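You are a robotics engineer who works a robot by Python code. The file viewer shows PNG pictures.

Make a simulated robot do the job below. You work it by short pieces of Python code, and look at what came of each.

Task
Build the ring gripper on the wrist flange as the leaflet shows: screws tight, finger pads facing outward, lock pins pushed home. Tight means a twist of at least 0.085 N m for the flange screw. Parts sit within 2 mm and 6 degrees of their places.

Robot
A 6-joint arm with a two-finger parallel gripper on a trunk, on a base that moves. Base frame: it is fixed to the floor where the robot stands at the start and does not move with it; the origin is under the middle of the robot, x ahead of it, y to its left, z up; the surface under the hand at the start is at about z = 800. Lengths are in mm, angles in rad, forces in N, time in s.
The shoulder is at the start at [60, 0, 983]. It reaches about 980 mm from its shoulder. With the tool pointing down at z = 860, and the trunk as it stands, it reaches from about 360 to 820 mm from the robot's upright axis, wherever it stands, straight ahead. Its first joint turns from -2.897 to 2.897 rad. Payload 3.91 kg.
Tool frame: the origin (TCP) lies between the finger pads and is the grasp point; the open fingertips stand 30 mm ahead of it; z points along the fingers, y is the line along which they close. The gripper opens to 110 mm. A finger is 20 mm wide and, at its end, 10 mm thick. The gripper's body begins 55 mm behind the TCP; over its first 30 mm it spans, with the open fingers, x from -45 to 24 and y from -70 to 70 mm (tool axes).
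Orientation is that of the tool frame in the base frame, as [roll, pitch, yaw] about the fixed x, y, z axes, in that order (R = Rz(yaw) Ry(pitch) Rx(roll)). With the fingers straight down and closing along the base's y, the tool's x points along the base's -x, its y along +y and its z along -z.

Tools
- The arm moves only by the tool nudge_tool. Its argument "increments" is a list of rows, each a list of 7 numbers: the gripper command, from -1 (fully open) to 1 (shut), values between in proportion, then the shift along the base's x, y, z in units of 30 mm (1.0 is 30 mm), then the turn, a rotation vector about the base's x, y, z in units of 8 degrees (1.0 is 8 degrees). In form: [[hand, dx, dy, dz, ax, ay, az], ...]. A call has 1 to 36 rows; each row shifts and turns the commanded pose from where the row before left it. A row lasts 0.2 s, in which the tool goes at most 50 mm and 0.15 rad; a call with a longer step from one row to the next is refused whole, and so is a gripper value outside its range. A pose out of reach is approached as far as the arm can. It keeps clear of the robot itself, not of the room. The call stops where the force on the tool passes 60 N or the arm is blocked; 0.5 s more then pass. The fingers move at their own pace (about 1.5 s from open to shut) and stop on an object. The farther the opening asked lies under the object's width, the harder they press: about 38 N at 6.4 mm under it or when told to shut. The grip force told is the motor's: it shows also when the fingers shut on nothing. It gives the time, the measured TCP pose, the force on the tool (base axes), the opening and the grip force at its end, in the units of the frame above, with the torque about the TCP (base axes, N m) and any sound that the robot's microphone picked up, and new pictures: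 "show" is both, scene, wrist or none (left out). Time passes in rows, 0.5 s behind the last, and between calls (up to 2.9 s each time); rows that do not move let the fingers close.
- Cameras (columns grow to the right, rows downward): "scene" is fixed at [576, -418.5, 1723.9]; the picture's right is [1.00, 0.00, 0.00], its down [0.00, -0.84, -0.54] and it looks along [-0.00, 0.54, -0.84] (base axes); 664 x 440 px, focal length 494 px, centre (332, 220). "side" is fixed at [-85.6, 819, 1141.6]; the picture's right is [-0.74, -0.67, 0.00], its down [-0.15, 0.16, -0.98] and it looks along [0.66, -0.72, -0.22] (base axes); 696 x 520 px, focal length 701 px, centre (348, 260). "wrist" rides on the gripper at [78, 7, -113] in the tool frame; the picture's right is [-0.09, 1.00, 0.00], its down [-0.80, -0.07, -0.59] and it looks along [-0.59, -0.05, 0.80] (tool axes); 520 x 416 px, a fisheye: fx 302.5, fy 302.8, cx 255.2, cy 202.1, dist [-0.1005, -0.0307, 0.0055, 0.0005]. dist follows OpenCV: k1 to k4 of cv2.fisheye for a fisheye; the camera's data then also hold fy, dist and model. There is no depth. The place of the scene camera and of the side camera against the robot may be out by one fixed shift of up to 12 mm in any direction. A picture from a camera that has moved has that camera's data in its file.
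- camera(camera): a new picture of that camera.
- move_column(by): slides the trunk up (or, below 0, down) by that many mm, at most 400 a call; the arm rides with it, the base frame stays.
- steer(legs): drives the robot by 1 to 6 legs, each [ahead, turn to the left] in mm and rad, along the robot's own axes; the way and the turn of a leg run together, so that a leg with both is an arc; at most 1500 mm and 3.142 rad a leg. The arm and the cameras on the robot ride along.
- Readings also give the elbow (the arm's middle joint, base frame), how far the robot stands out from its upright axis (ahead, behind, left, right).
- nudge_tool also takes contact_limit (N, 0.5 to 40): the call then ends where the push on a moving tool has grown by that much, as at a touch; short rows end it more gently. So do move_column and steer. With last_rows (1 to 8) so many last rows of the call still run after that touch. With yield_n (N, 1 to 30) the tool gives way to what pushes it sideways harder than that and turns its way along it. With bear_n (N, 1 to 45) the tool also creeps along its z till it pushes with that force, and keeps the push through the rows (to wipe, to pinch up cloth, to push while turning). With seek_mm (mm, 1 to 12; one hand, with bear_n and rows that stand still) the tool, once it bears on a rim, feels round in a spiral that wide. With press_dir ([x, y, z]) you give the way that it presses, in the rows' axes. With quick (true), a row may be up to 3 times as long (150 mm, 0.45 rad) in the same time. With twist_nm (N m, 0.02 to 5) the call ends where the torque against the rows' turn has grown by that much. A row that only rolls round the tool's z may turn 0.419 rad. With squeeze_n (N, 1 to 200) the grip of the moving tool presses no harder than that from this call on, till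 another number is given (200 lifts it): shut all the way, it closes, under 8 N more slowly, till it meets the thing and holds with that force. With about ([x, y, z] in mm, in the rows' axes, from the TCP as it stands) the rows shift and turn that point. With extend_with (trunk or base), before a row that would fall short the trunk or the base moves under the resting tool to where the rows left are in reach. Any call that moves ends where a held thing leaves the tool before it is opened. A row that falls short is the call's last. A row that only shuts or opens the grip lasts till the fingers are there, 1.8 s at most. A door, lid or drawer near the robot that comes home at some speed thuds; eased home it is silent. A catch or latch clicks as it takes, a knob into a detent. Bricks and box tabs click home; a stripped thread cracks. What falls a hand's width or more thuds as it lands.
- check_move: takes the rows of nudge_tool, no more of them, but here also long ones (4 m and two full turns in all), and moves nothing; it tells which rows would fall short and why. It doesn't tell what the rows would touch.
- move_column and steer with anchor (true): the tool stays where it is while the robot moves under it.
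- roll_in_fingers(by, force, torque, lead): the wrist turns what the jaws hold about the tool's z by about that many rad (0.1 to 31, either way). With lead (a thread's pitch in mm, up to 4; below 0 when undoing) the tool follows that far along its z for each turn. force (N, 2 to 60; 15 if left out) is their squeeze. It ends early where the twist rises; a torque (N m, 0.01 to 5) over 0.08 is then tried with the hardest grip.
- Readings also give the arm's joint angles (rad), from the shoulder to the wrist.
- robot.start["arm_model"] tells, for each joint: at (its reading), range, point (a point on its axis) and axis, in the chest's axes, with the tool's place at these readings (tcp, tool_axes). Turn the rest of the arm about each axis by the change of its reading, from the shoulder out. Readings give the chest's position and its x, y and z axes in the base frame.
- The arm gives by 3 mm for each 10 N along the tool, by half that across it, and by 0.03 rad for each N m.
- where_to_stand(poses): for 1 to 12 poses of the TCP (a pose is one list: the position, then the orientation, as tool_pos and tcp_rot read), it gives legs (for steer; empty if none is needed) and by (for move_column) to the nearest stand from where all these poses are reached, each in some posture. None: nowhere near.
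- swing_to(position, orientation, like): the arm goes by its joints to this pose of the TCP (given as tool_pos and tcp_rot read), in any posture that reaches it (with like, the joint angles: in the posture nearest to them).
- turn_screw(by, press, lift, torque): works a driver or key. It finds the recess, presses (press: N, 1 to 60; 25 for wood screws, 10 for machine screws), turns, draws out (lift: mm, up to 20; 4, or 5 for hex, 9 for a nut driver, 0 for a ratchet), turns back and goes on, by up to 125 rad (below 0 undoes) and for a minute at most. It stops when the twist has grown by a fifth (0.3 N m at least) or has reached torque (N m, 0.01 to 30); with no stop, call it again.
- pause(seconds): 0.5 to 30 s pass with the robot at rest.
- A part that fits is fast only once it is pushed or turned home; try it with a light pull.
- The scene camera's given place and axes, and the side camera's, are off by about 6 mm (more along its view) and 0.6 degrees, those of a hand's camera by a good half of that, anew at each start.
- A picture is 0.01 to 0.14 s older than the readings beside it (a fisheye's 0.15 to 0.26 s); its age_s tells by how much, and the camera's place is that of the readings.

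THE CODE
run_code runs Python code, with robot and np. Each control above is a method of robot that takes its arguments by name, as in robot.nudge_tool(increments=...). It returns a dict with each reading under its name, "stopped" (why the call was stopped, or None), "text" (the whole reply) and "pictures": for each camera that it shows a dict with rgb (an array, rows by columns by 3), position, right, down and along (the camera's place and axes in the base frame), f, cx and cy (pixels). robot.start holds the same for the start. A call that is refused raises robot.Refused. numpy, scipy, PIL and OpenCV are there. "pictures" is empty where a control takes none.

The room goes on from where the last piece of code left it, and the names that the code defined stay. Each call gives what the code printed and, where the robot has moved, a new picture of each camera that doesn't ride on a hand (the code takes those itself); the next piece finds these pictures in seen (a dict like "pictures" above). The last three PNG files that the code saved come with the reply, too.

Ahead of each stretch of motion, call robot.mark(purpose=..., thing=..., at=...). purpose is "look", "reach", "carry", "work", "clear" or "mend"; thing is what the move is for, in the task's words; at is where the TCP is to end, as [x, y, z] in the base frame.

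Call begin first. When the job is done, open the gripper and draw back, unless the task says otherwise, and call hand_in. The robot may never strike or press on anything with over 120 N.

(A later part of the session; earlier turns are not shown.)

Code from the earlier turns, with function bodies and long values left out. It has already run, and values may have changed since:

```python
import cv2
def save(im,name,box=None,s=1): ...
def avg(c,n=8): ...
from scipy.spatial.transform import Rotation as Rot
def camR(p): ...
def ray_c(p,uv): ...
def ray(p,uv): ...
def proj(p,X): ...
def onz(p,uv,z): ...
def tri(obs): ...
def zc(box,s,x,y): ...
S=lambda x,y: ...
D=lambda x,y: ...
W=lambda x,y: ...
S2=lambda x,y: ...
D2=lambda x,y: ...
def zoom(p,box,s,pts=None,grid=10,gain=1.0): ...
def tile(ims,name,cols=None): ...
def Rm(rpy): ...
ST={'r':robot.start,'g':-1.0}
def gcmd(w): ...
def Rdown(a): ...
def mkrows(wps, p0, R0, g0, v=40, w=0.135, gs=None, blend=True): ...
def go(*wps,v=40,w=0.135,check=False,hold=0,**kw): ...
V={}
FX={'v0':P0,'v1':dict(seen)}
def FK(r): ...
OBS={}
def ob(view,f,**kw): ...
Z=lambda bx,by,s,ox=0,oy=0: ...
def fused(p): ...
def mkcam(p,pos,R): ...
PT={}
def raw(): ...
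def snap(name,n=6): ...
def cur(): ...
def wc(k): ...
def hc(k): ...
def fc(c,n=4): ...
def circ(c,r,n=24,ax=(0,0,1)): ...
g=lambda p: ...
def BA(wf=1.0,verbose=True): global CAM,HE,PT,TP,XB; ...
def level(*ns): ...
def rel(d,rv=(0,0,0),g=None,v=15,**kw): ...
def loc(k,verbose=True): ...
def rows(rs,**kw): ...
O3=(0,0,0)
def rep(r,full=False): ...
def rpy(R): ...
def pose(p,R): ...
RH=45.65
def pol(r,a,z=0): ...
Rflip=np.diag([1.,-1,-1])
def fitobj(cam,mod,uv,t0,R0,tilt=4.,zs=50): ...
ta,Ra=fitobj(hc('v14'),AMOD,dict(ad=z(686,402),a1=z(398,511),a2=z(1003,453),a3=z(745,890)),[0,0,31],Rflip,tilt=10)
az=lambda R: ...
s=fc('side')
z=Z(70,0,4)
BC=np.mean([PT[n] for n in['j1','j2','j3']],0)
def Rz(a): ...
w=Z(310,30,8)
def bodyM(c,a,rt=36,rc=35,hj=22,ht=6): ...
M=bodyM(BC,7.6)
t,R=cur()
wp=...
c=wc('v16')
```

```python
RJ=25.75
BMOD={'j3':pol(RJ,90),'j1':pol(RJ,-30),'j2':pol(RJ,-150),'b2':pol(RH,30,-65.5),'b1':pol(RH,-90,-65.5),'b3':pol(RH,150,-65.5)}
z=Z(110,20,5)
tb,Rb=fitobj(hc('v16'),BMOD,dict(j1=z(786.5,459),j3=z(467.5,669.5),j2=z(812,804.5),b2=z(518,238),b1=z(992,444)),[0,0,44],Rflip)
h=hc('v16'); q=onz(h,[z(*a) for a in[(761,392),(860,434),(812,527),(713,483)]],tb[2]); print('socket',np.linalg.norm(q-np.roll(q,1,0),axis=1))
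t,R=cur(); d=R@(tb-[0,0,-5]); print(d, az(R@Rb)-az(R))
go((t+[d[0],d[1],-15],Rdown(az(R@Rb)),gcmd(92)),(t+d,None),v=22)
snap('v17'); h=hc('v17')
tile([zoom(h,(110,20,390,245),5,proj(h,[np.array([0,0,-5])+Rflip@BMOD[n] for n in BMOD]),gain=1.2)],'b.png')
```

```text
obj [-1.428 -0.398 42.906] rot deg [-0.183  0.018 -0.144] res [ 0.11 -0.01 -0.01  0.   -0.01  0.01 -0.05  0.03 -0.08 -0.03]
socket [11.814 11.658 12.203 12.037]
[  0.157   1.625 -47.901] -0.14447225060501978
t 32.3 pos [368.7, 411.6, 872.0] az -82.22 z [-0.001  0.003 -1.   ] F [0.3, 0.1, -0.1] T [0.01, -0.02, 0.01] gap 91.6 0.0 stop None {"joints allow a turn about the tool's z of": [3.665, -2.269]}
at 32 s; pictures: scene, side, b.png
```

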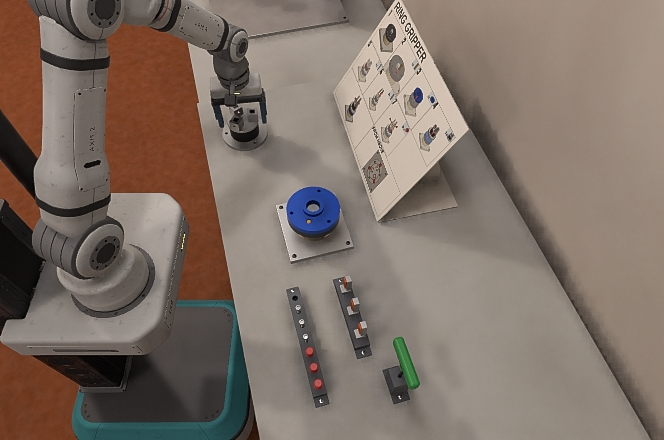

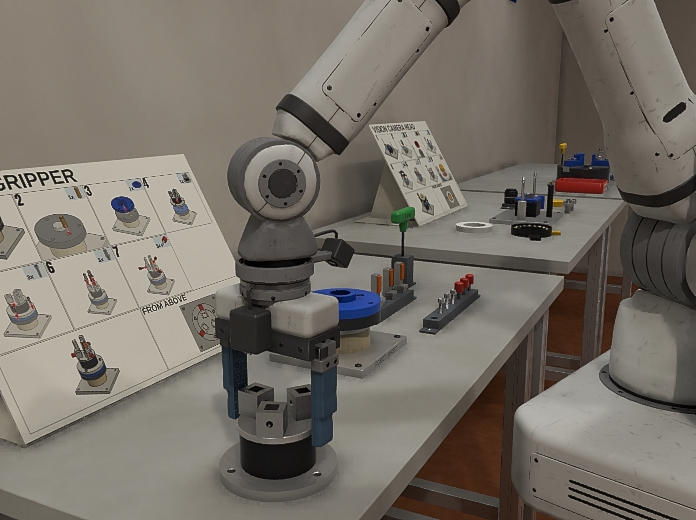

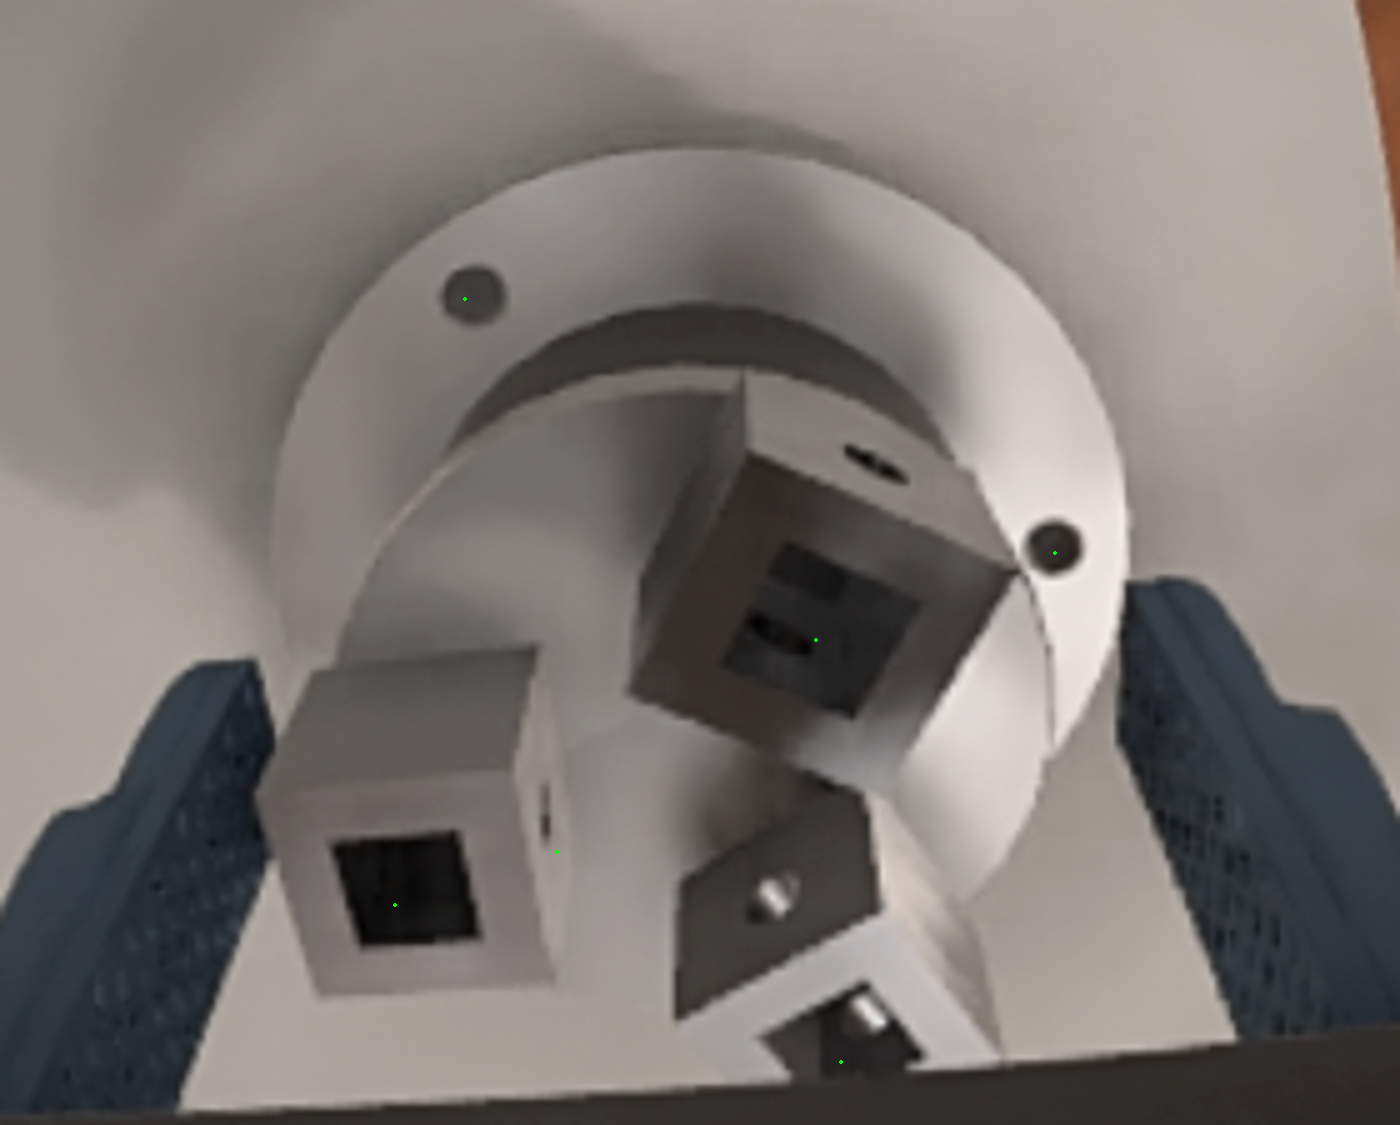

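```python
rows([(1,O3)])
assert 71<ST['r']['finger_gap']<78
snap('v18')
robot.mark(purpose='carry',thing='gripper body',at=[543.4,135.9,948])
t,R=cur()
wp=[(t+[0,-1,20],None),([410,345,965],Rdown(280)),([480,235,988],Rdown(283)),([536,148,982],Rdown(285.4)),([543.4,136.4,964],None)]
go(*wp,v=36,hold=1)
snap('v19'); print(cur()[0]); c=wc('v19')
tile([zoom(c,(70,0,430,245),4,proj(c,[PT[n] for n in ['pA','pC','pD','r2']]),gain=1.2)],'a.png')
s=fc('side');FX['v19']={'side':s}
tile([zoom(s,(285,210,405,350),8)],'c.png')
```

```text
t 33.9 pos [368.9, 411.6, 872.0] az -82.28 z [-0.001  0.003 -1.   ] F [0.2, 1.0, -0.1] T [0.02, 0.16, -0.06] gap 75.3 38.3 stop None {'mean force': [-0.37, -0.25, 0.04], "joints allow a turn about the tool's z of": [3.665, -2.269]}
t 36.7 pos [542.8, 135.1, 964.9] az -74.94 z [ 0.003 -0.002 -1.   ] F [-0.3, 0.4, -5.7] T [0.01, -0.02, -0.02] gap 75.3 37.6 stop None {"joints allow a turn about the tool's z of": [4.538, -1.396]}
[542.256 135.568 965.052]
at 37 s; pictures: scene, side, a.png, c.png
```

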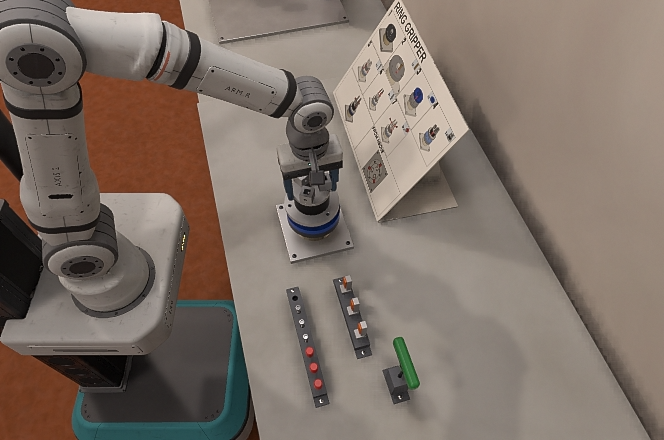

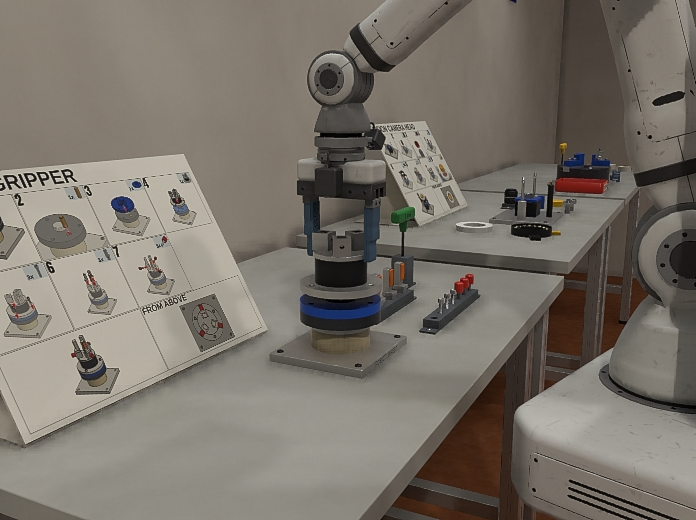

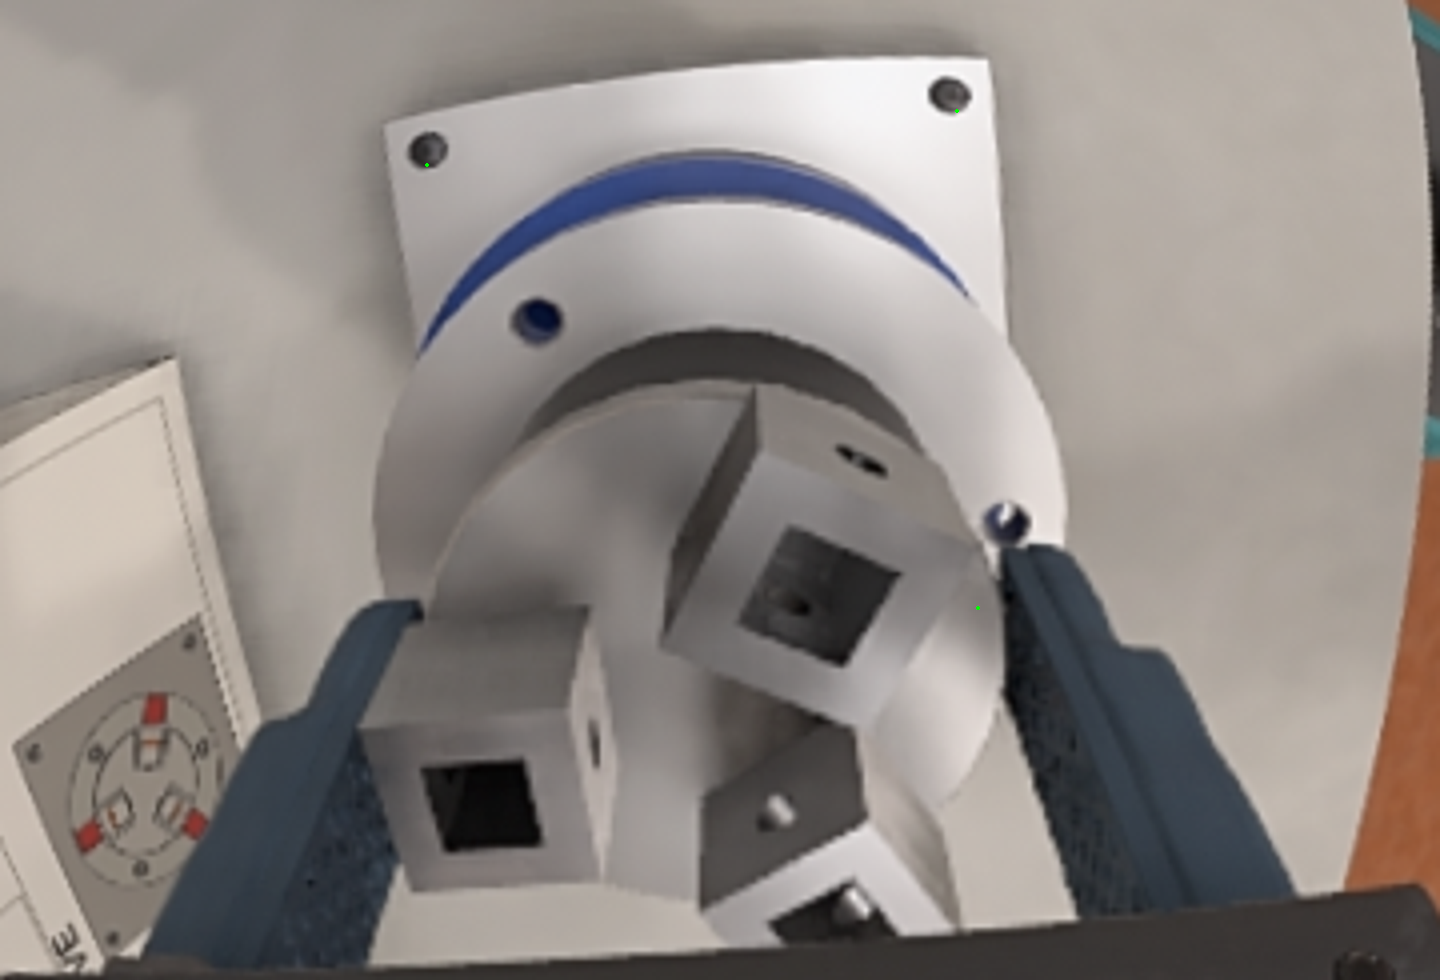

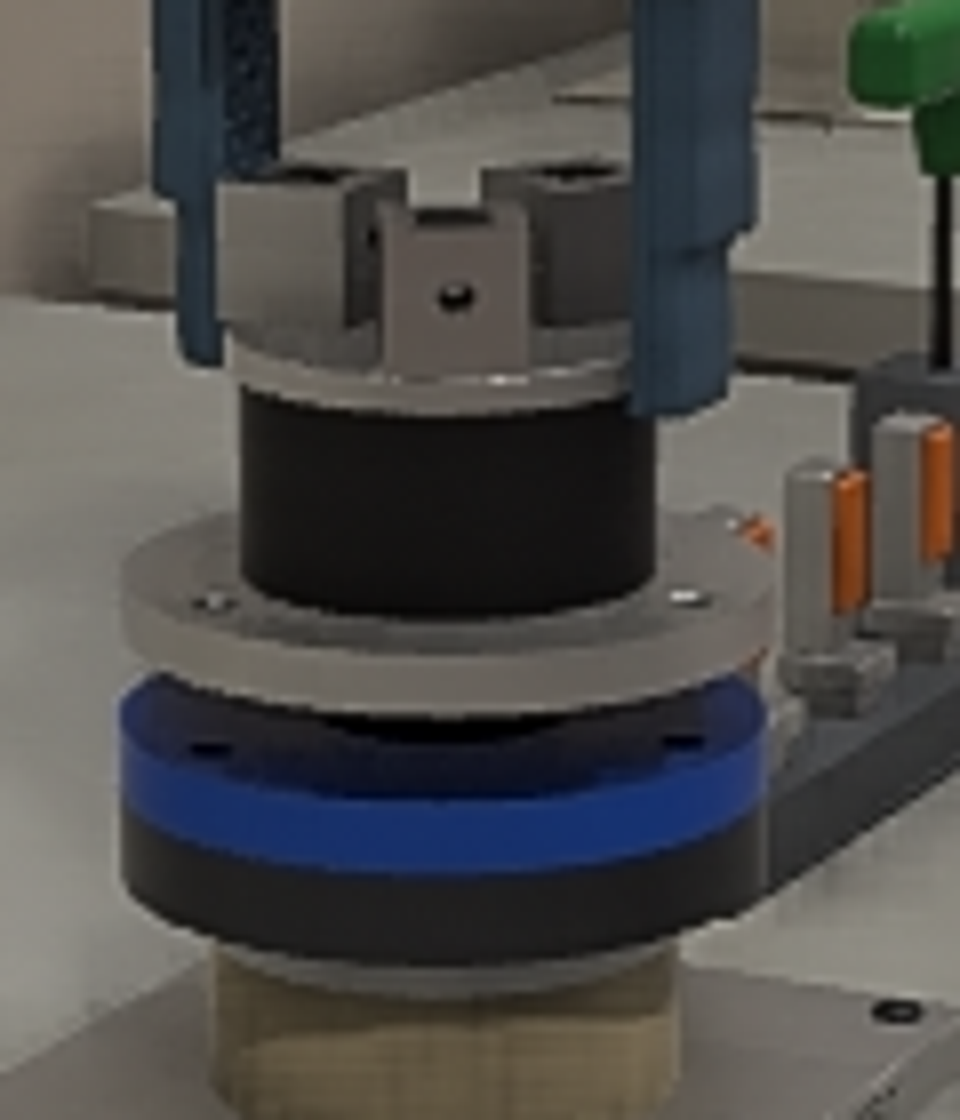

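```python
from scipy.ndimage import map_coordinates, gaussian_filter1d
def edge(img,uv,nrm,rng=3.,wts=None):
    s=np.arange(-rng,rng+.01,.1); out=[];st=[]
    for p,n in zip(uv,nrm):
        q=p+np.outer(s,n); pr=np.stack([map_coordinates(img[:,:,k].astype(float),[q[:,1],q[:,0]],order=1) for k in range(3)],1)
        gr=gaussian_filter1d(pr,6,axis=0,order=1,mode='nearest')
        g=np.linalg.norm(gr,axis=1) if wts is None else gr@np.array(wts,float)
        i=np.argmax(g); out.append(q[i]); st.append(g[i]*10)
    return np.array(out),np.array(st)
def arc(cam,c,r,angs,rng=3,wts=None):
    X=np.array([np.array(c)+pol(r,a) for a in angs]); X2=np.array([np.array(c)+pol(r,a+1) for a in angs]); Xo=np.array([np.array(c)+pol(r+1,a) for a in angs])
    u=proj(cam,X); tg=proj(cam,X2)-u; n=np.stack([tg[:,1],-tg[:,0]],1); n/=np.linalg.norm(n,axis=1)[:,None]; n*=np.sign(np.sum(n*(proj(cam,Xo)-u),1))[:,None]
    return edge(cam['rgb'],u,n,rng,wts)[0]
z=Z(70,0,4); ob('v19',z,pD=(428,150),pC=(950,95)); loc('v19')
tb,Rb=fitobj(hc('v19'),BMOD,dict(j1=z(820,597.5),j3=z(483,807),b2=z(538,321),b1=z(1008,523)),[0,0,-4],Rflip,tilt=10)
c=CAM['v19']; ATOP=np.array([543.34,135.8,877.4])
e=arc(c,ATOP,56,np.arange(245,335,6),2.5,[1,0,-1]); q=onz(c,e,877.4); print(np.linalg.norm(q-ATOP,axis=1))
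t,R=TP['v19']; B=t+R@tb; RB=R@Rb; print(B,az(RB),RB[:,2],'bottom',B-74.9*RB[:,2])
s=FX['v19']['side']; sc=fc('scene'); FX['v19']['scene']=sc
M=np.array([B+RB@BMOD[n] for n in BMOD]+[B+RB@pol(37.45,a,-11.5) for a in(-30,-150)])
M2=np.vstack([M,circ(B-65.5*RB[:,2],56,36),circ(ATOP,56,36)])
tile([zoom(s,(285,210,405,350),7,proj(s,M2),gain=1.3),zoom(sc,(275,165,355,250),11,proj(sc,M2))],'c.png')
tile([zoom(c,(150,10,350,110),7,np.vstack([e]),gain=1.2)],'a.png')
```

```text
v19 corr [-1.399  3.851  2.112 -1.051 -0.709 -2.373] true [540.858 139.419 967.164] az -75.09 z [ 0.005 -0.002 -1.   ] res [0.55 0.57]
obj [-0.752  0.658 -4.661] rot deg [-0.044 -0.319 -0.007] res [-0.11 -0.06  0.18  0.04 -0.11 -0.15  0.04  0.19]
[55.045 55.262 55.333 55.702 55.851 55.7   55.625 55.775 55.699 55.474 55.474 55.25  55.175 55.176 55.176]
[540.006 139.987 971.82 ] 284.90709307169567 [-0.005  0.008  1.   ] bottom [540.401 139.396 896.923]
at 37 s; pictures: c.png, a.png
```

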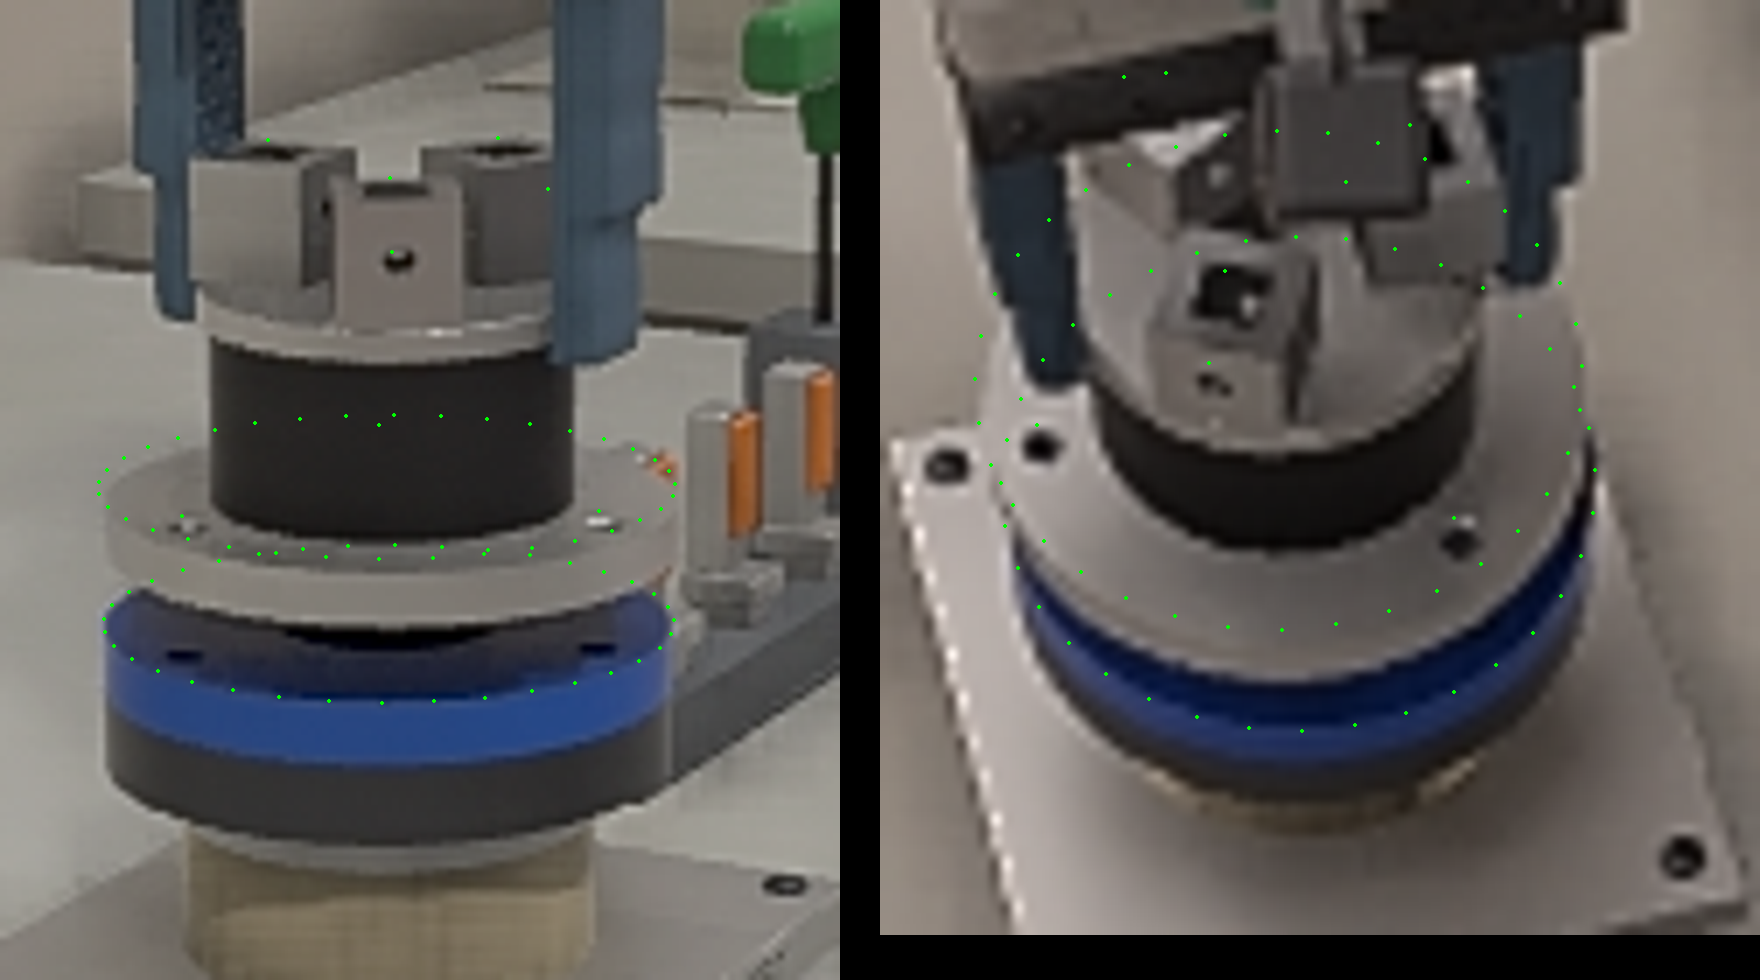

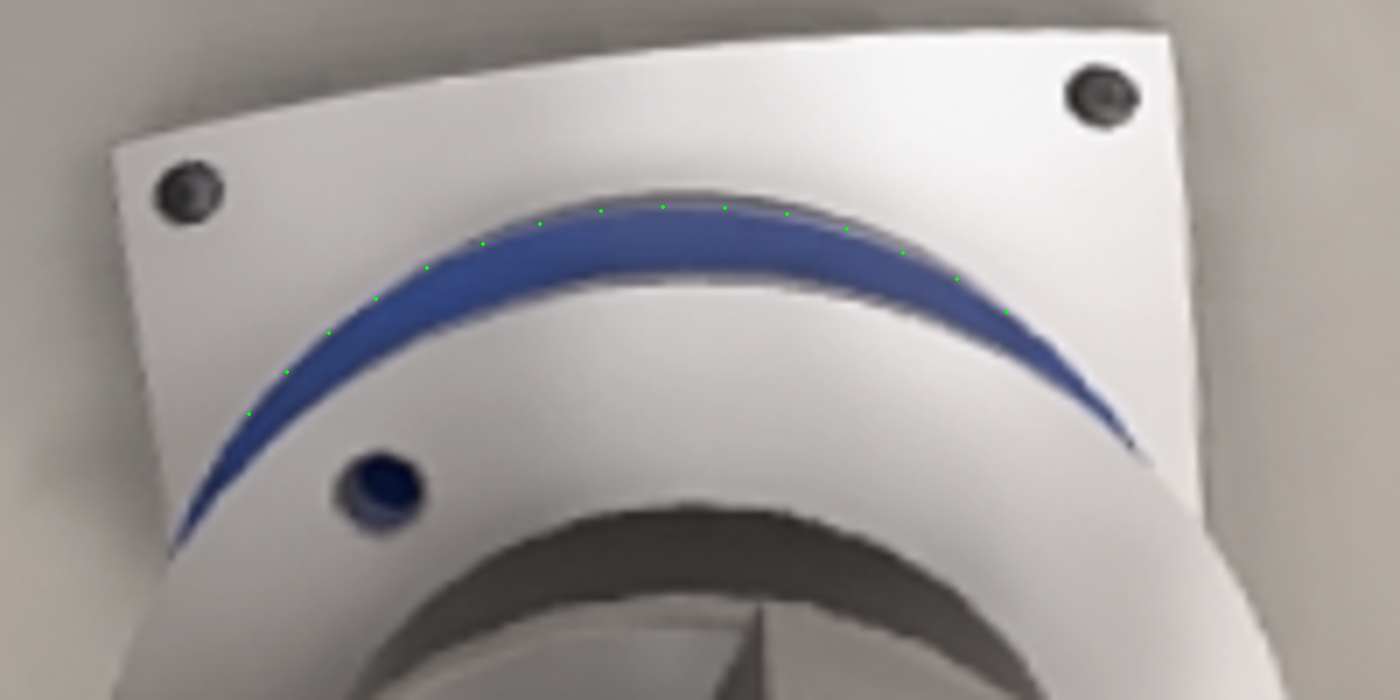

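```python
p=snap(None)
print('same picture?',cv2.phaseCorrelate(g(p)[5:75,150:340],g(V['v19'])[5:75,150:340],cv2.createHanningWindow((190,70),cv2.CV_32F)))
rep(robot.pause(seconds=0.7))
snap('v20'); print(cur()[0]); c=wc('v20')
print(cv2.phaseCorrelate(g(V['v20'])[5:75,150:340],g(V['v19'])[5:75,150:340],cv2.createHanningWindow((190,70),cv2.CV_32F)))
tile([zoom(c,(70,0,430,245),4,proj(c,[PT[n] for n in ['pA','pC','pD','r2']]),gain=1.2)],'a.png')
t,R=cur(); B=t+R@tb; RB=R@Rb; print(B,az(RB),RB[:,2],'bottom',B-74.9*RB[:,2])
s=fc('side'); sc=fc('scene'); FX['v20']={'side':s,'scene':sc}
M=np.array([B+RB@BMOD[n] for n in BMOD]+[B+RB@pol(37.45,a,-11.5) for a in(-30,-150)])
tile([zoom(s,(285,210,405,350),7,proj(s,M),gain=1.3),zoom(sc,(275,165,355,250),11,proj(sc,M))],'c.png')
```

```text
same picture? ((-0.010138953336337408, 0.0014935984583246409), 0.9991191744252488)
t 37.4 pos [542.8, 135.5, 965.1] az -74.94 z [ 0.004 -0.003 -1.   ] F [0.0, -0.7, -6.0] T [-0.04, 0.06, 0.04] gap 75.3 37.8 stop None {'mean force': [0.08, -0.15, -6.05]}
[542.308 135.906 965.336]
((-1.4641211913537546, -3.07117700716676), 0.5503662664581228)
[541.457 136.47  969.993] 285.01983082779606 [-0.005  0.007  1.   ] bottom [541.82  135.925 895.096]
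at 37 s; pictures: scene, side, a.png, c.png
```

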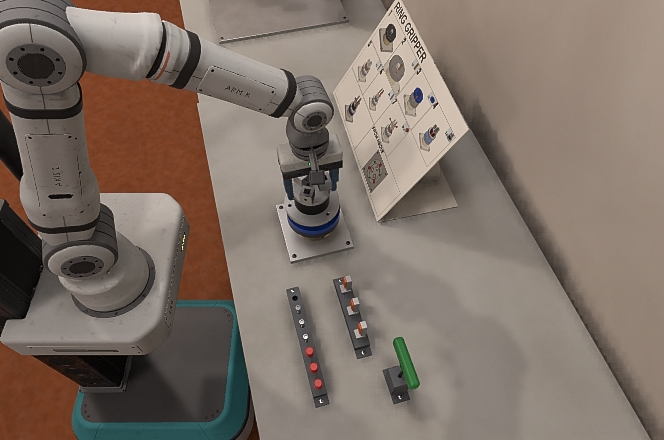

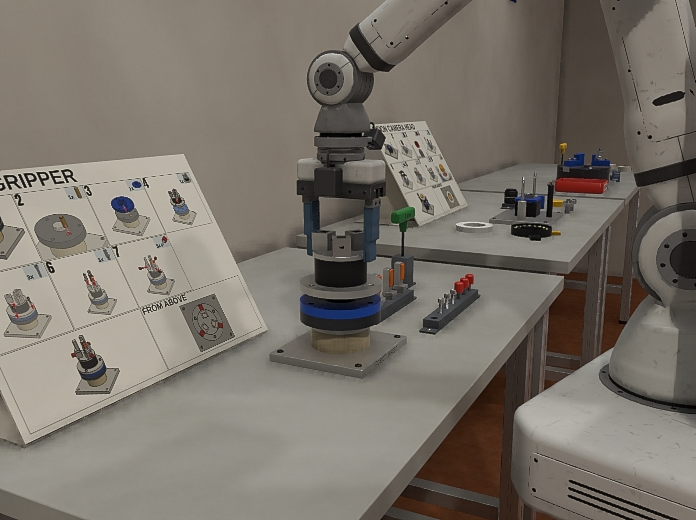

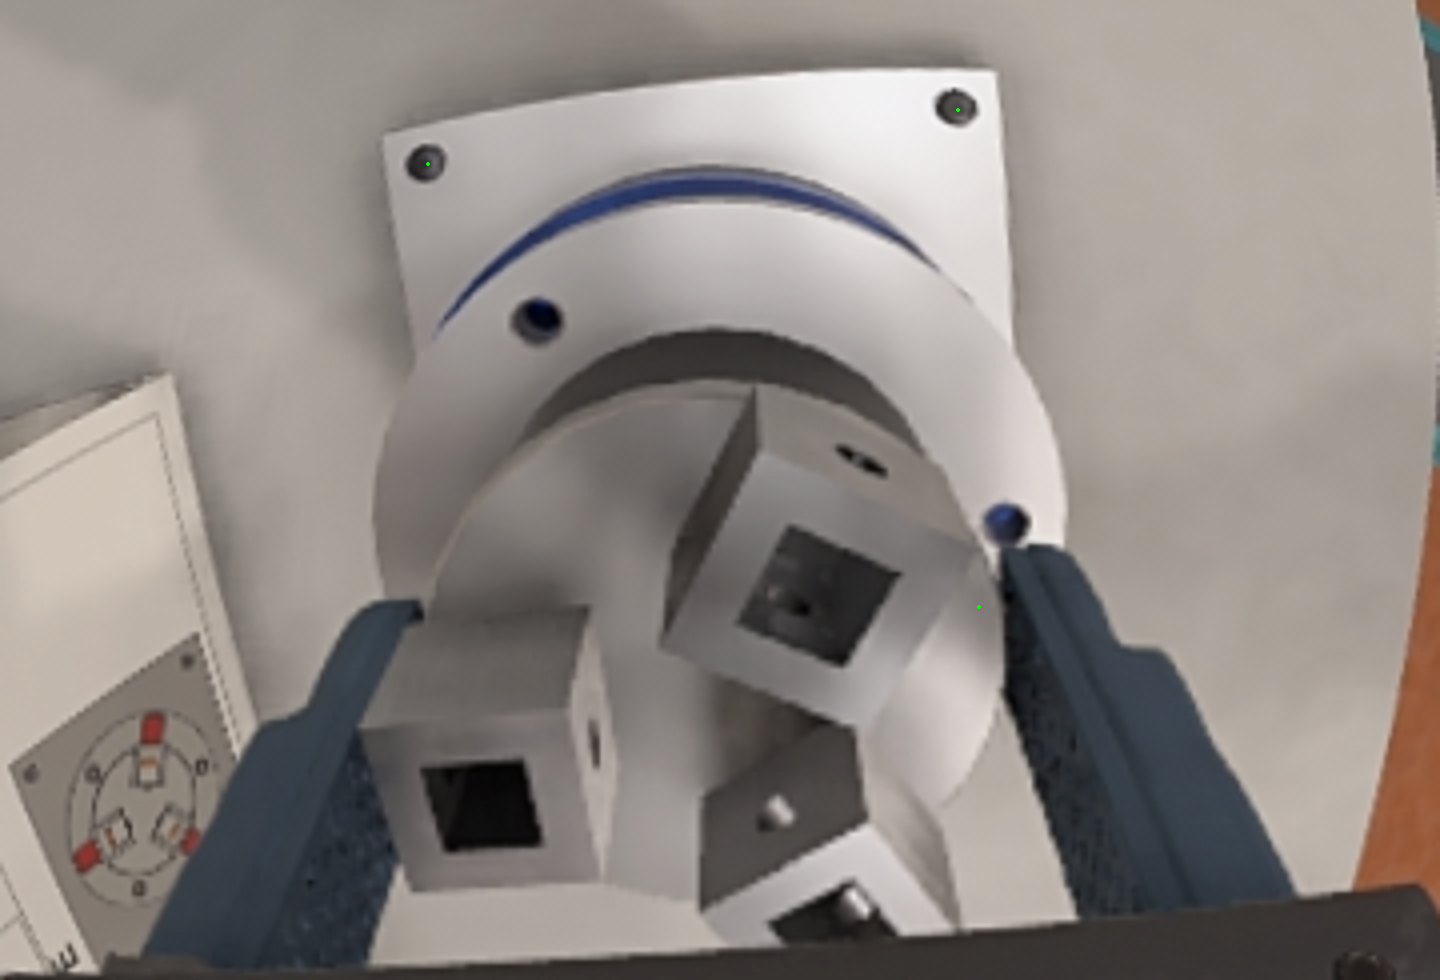

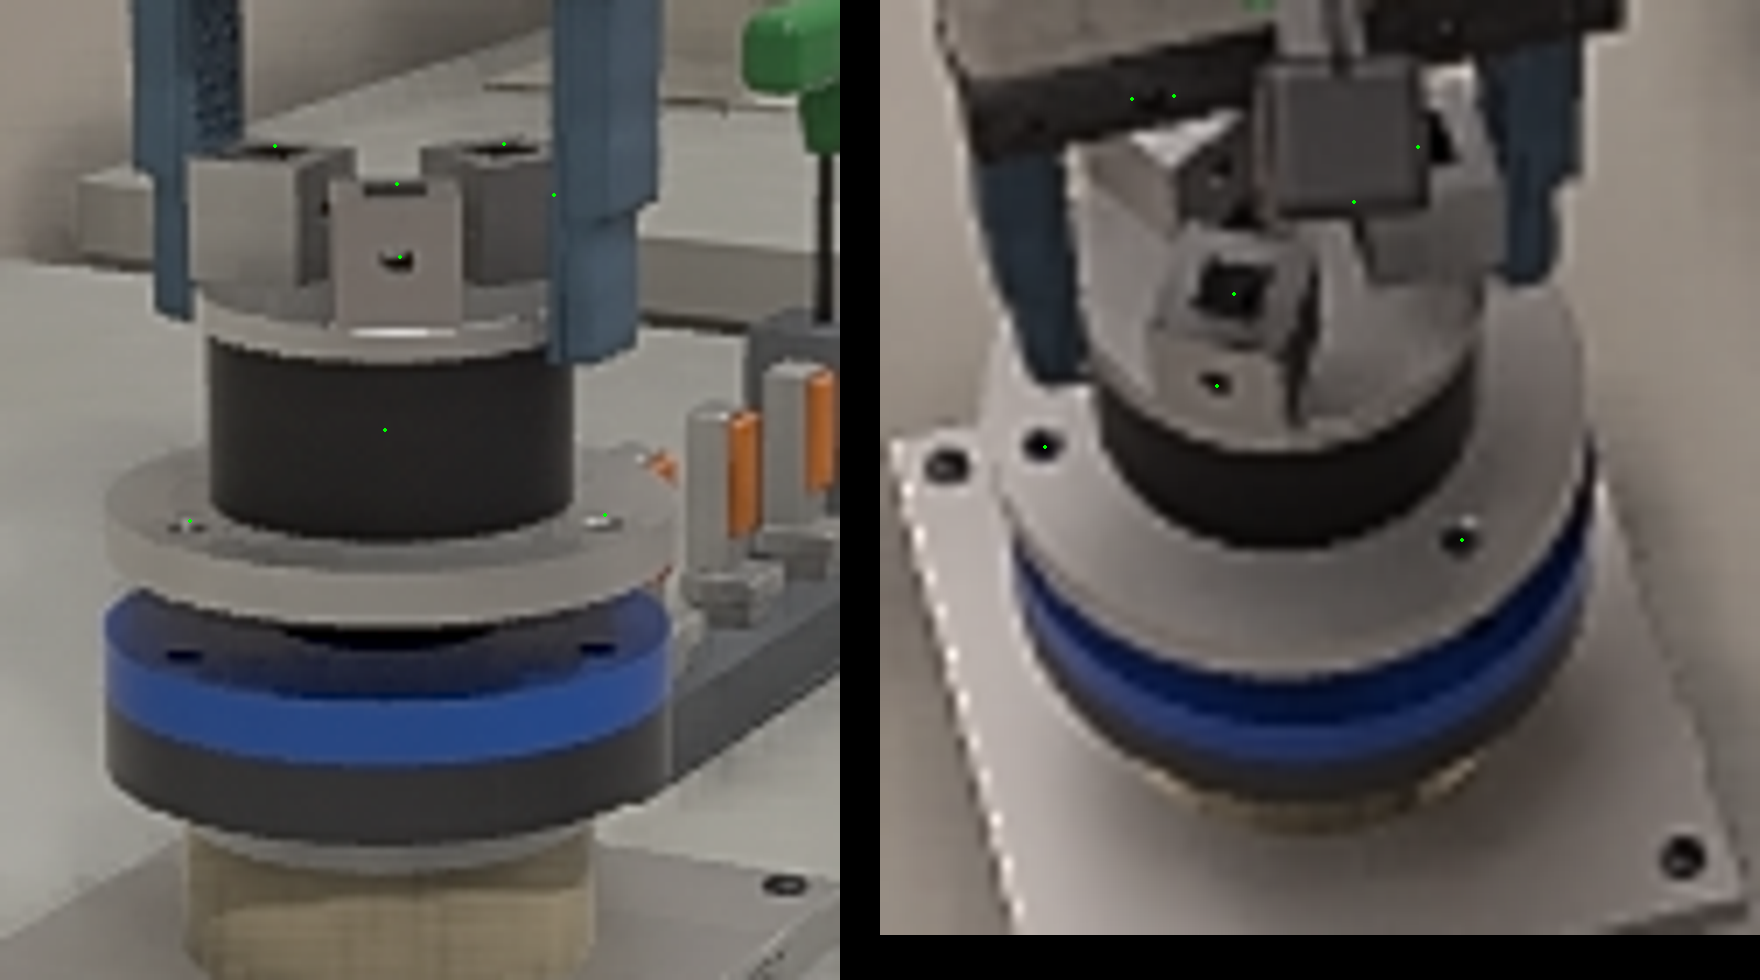

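```python
for n in OBS: OBS[n].pop('v19',None)
ob('v20',Z(70,0,4),pD=(426,162),pC=(956,107))
rows([(1,(1.8,-0.7,-3),(0.25,0.2,0.4))]+[(1,(0,0,-2.5))]*9,contact_limit=12)
snap('v21'); t,R=cur(); c=wc('v21')
B=t+R@tb; RB=R@Rb; print(B,az(RB),RB[:,2],'bottom',B-74.9*RB[:,2])
tile([zoom(c,(70,0,430,245),4,proj(c,[PT[n] for n in ['pA','pC','pD']]+[PT[n]+[0,0,21.1] for n in['h1','h3']]),gain=1.2)],'a.png')
s=fc('side'); sc=fc('scene')
M=[PT[n]+[0,0,21.1] for n in['h1','h2','h3']]
tile([zoom(s,(285,210,405,350),7,proj(s,M),gain=1.3),zoom(sc,(275,165,355,250),11,proj(sc,M))],'c.png')
```

```text
t 39.8 pos [543.9, 135.6, 951.2] az -74.08 z [-0.003  0.002 -1.   ] F [0.4, 0.0, -5.8] T [-0.01, -0.07, -0.05] gap 75.6 38.1 stop stopped in row 9: the force on the tool changed by as much as was asked; the commanded pose now lies on the row's line, as far along as the tool got {"joints allow a turn about the tool's z of": [4.538, -1.396]}
[543.032 136.029 954.839] 285.8525835301266 [0.002 0.003 1.   ] bottom [542.85  135.823 879.939]
at 40 s; pictures: scene, side, a.png, c.png
```

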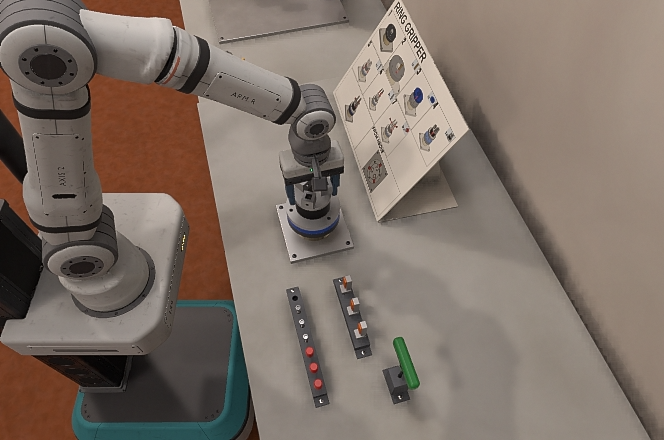

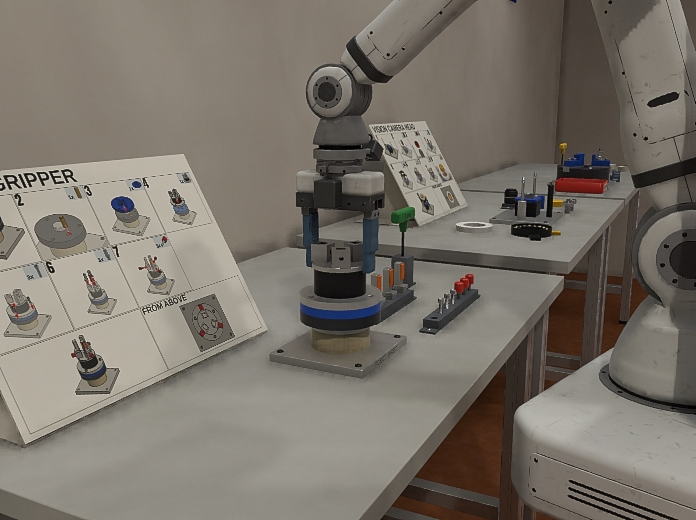

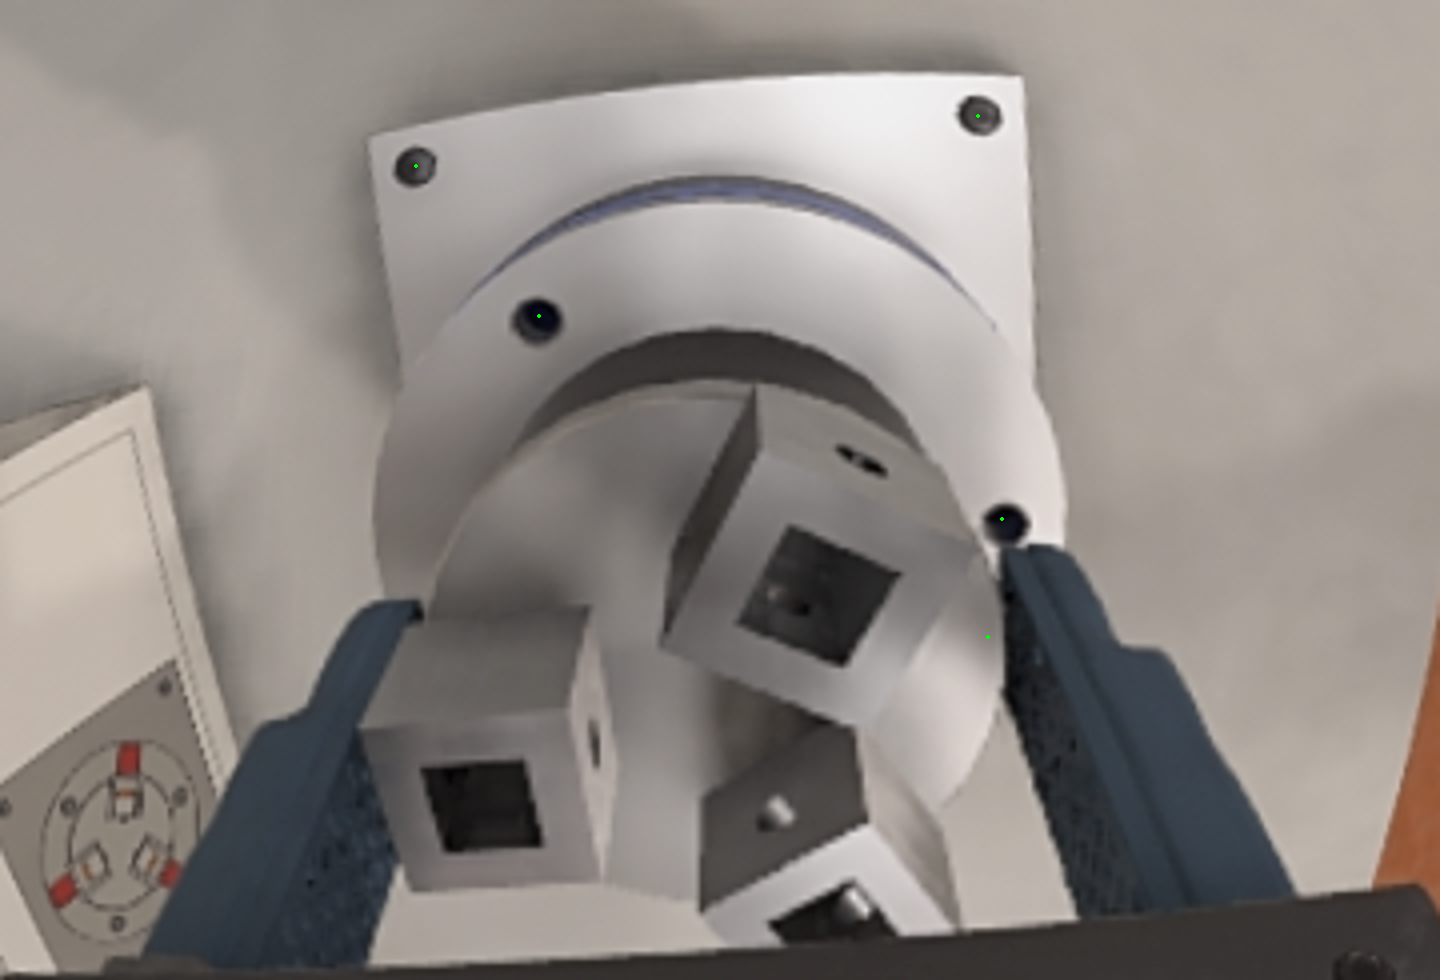

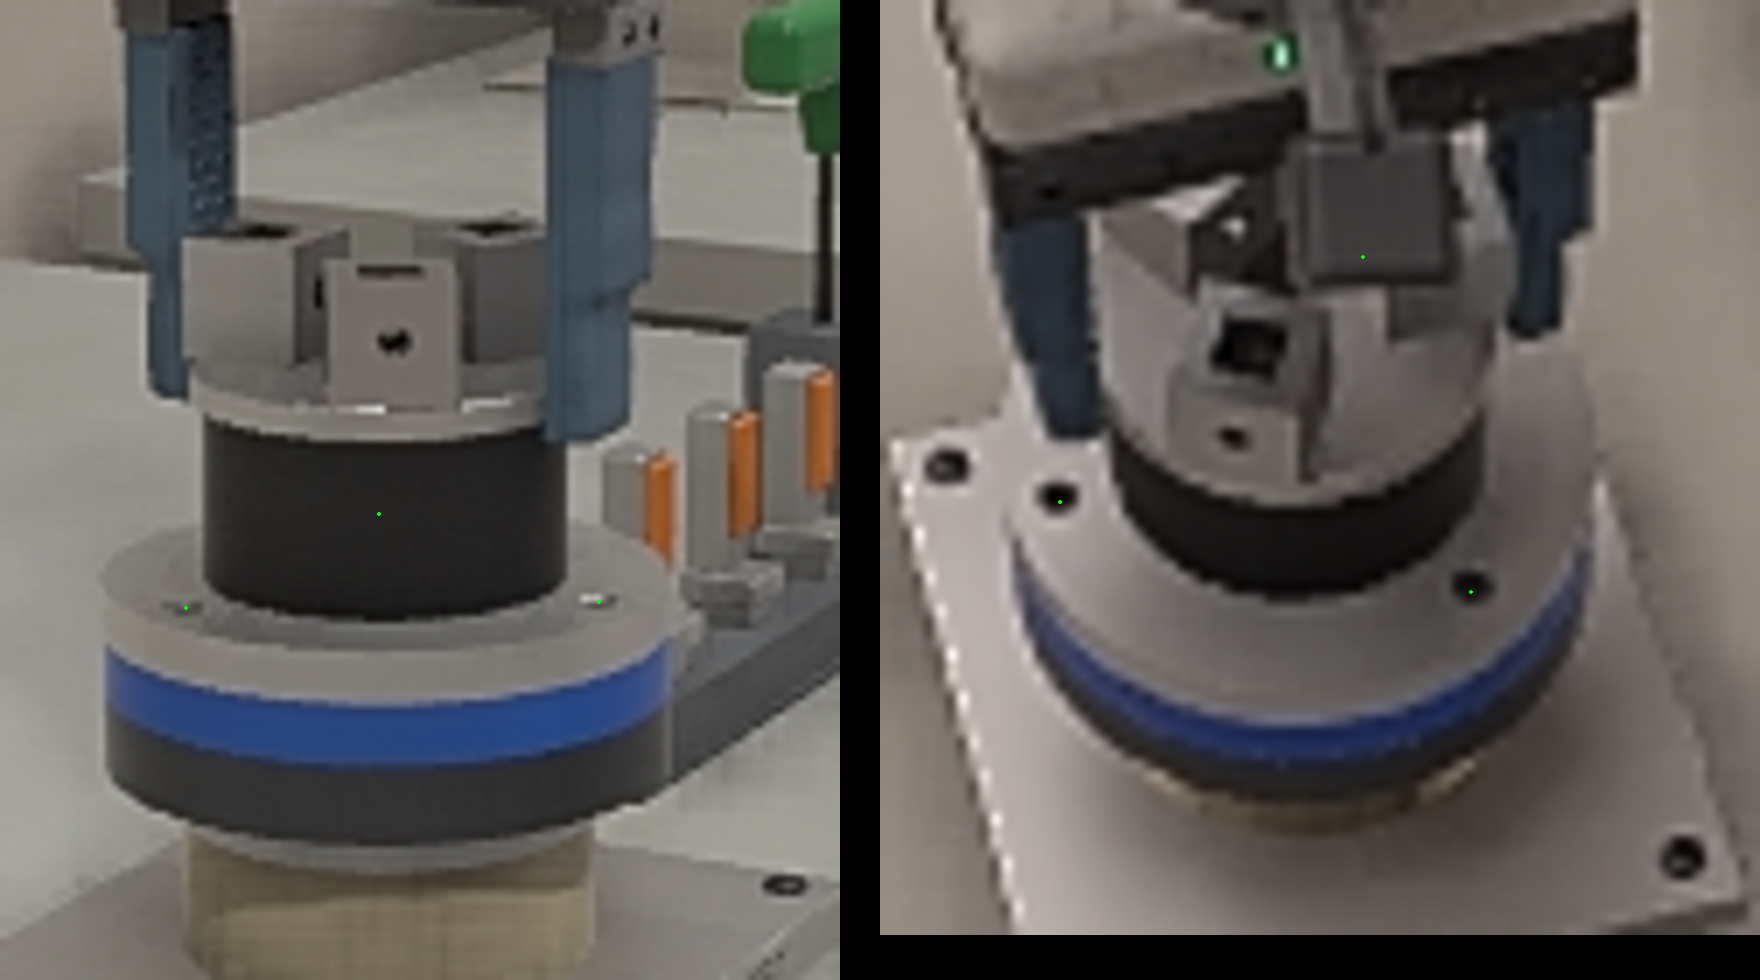

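```python
rows([(1,(0,-0.3,0),(0,0,-0.55)),(1,(0,0,-1)),(1,(0,0,-1)),(1,O3),(1,O3)])
snap('v22'); t,R=cur(); c=wc('v22')
B=t+R@tb; RB=R@Rb; print(t,B,az(RB),RB[:,2],'bottom',B-74.9*RB[:,2])
tile([zoom(c,(150,10,350,150),7,proj(c,[PT[n] for n in ['pC','pD']]+[PT[n]+[0,0,21.5] for n in['h1','h3']]),gain=1.6)],'a.png')
s=fc('side'); sc=fc('scene')
tile([zoom(s,(285,210,405,350),7,proj(s,M),gain=1.3),zoom(sc,(275,165,355,250),11,proj(sc,M))],'c.png')
```

```text
t 40.8 pos [543.8, 135.6, 951.2] az -74.66 z [-0.003  0.002 -1.   ] F [0.3, 0.5, -1.9] T [-0.13, 0.06, -0.02] gap 75.6 37.8 stop None {'mean force': [0.02, -0.01, -0.39], "joints allow a turn about the tool's z of": [4.538, -1.396]}
[543.979 135.676 950.196] [543.159 136.213 954.861] 285.30295639406097 [0.002 0.002 1.   ] bottom [542.99  136.026 879.962]
at 41 s; pictures: scene, side, a.png, c.png
```

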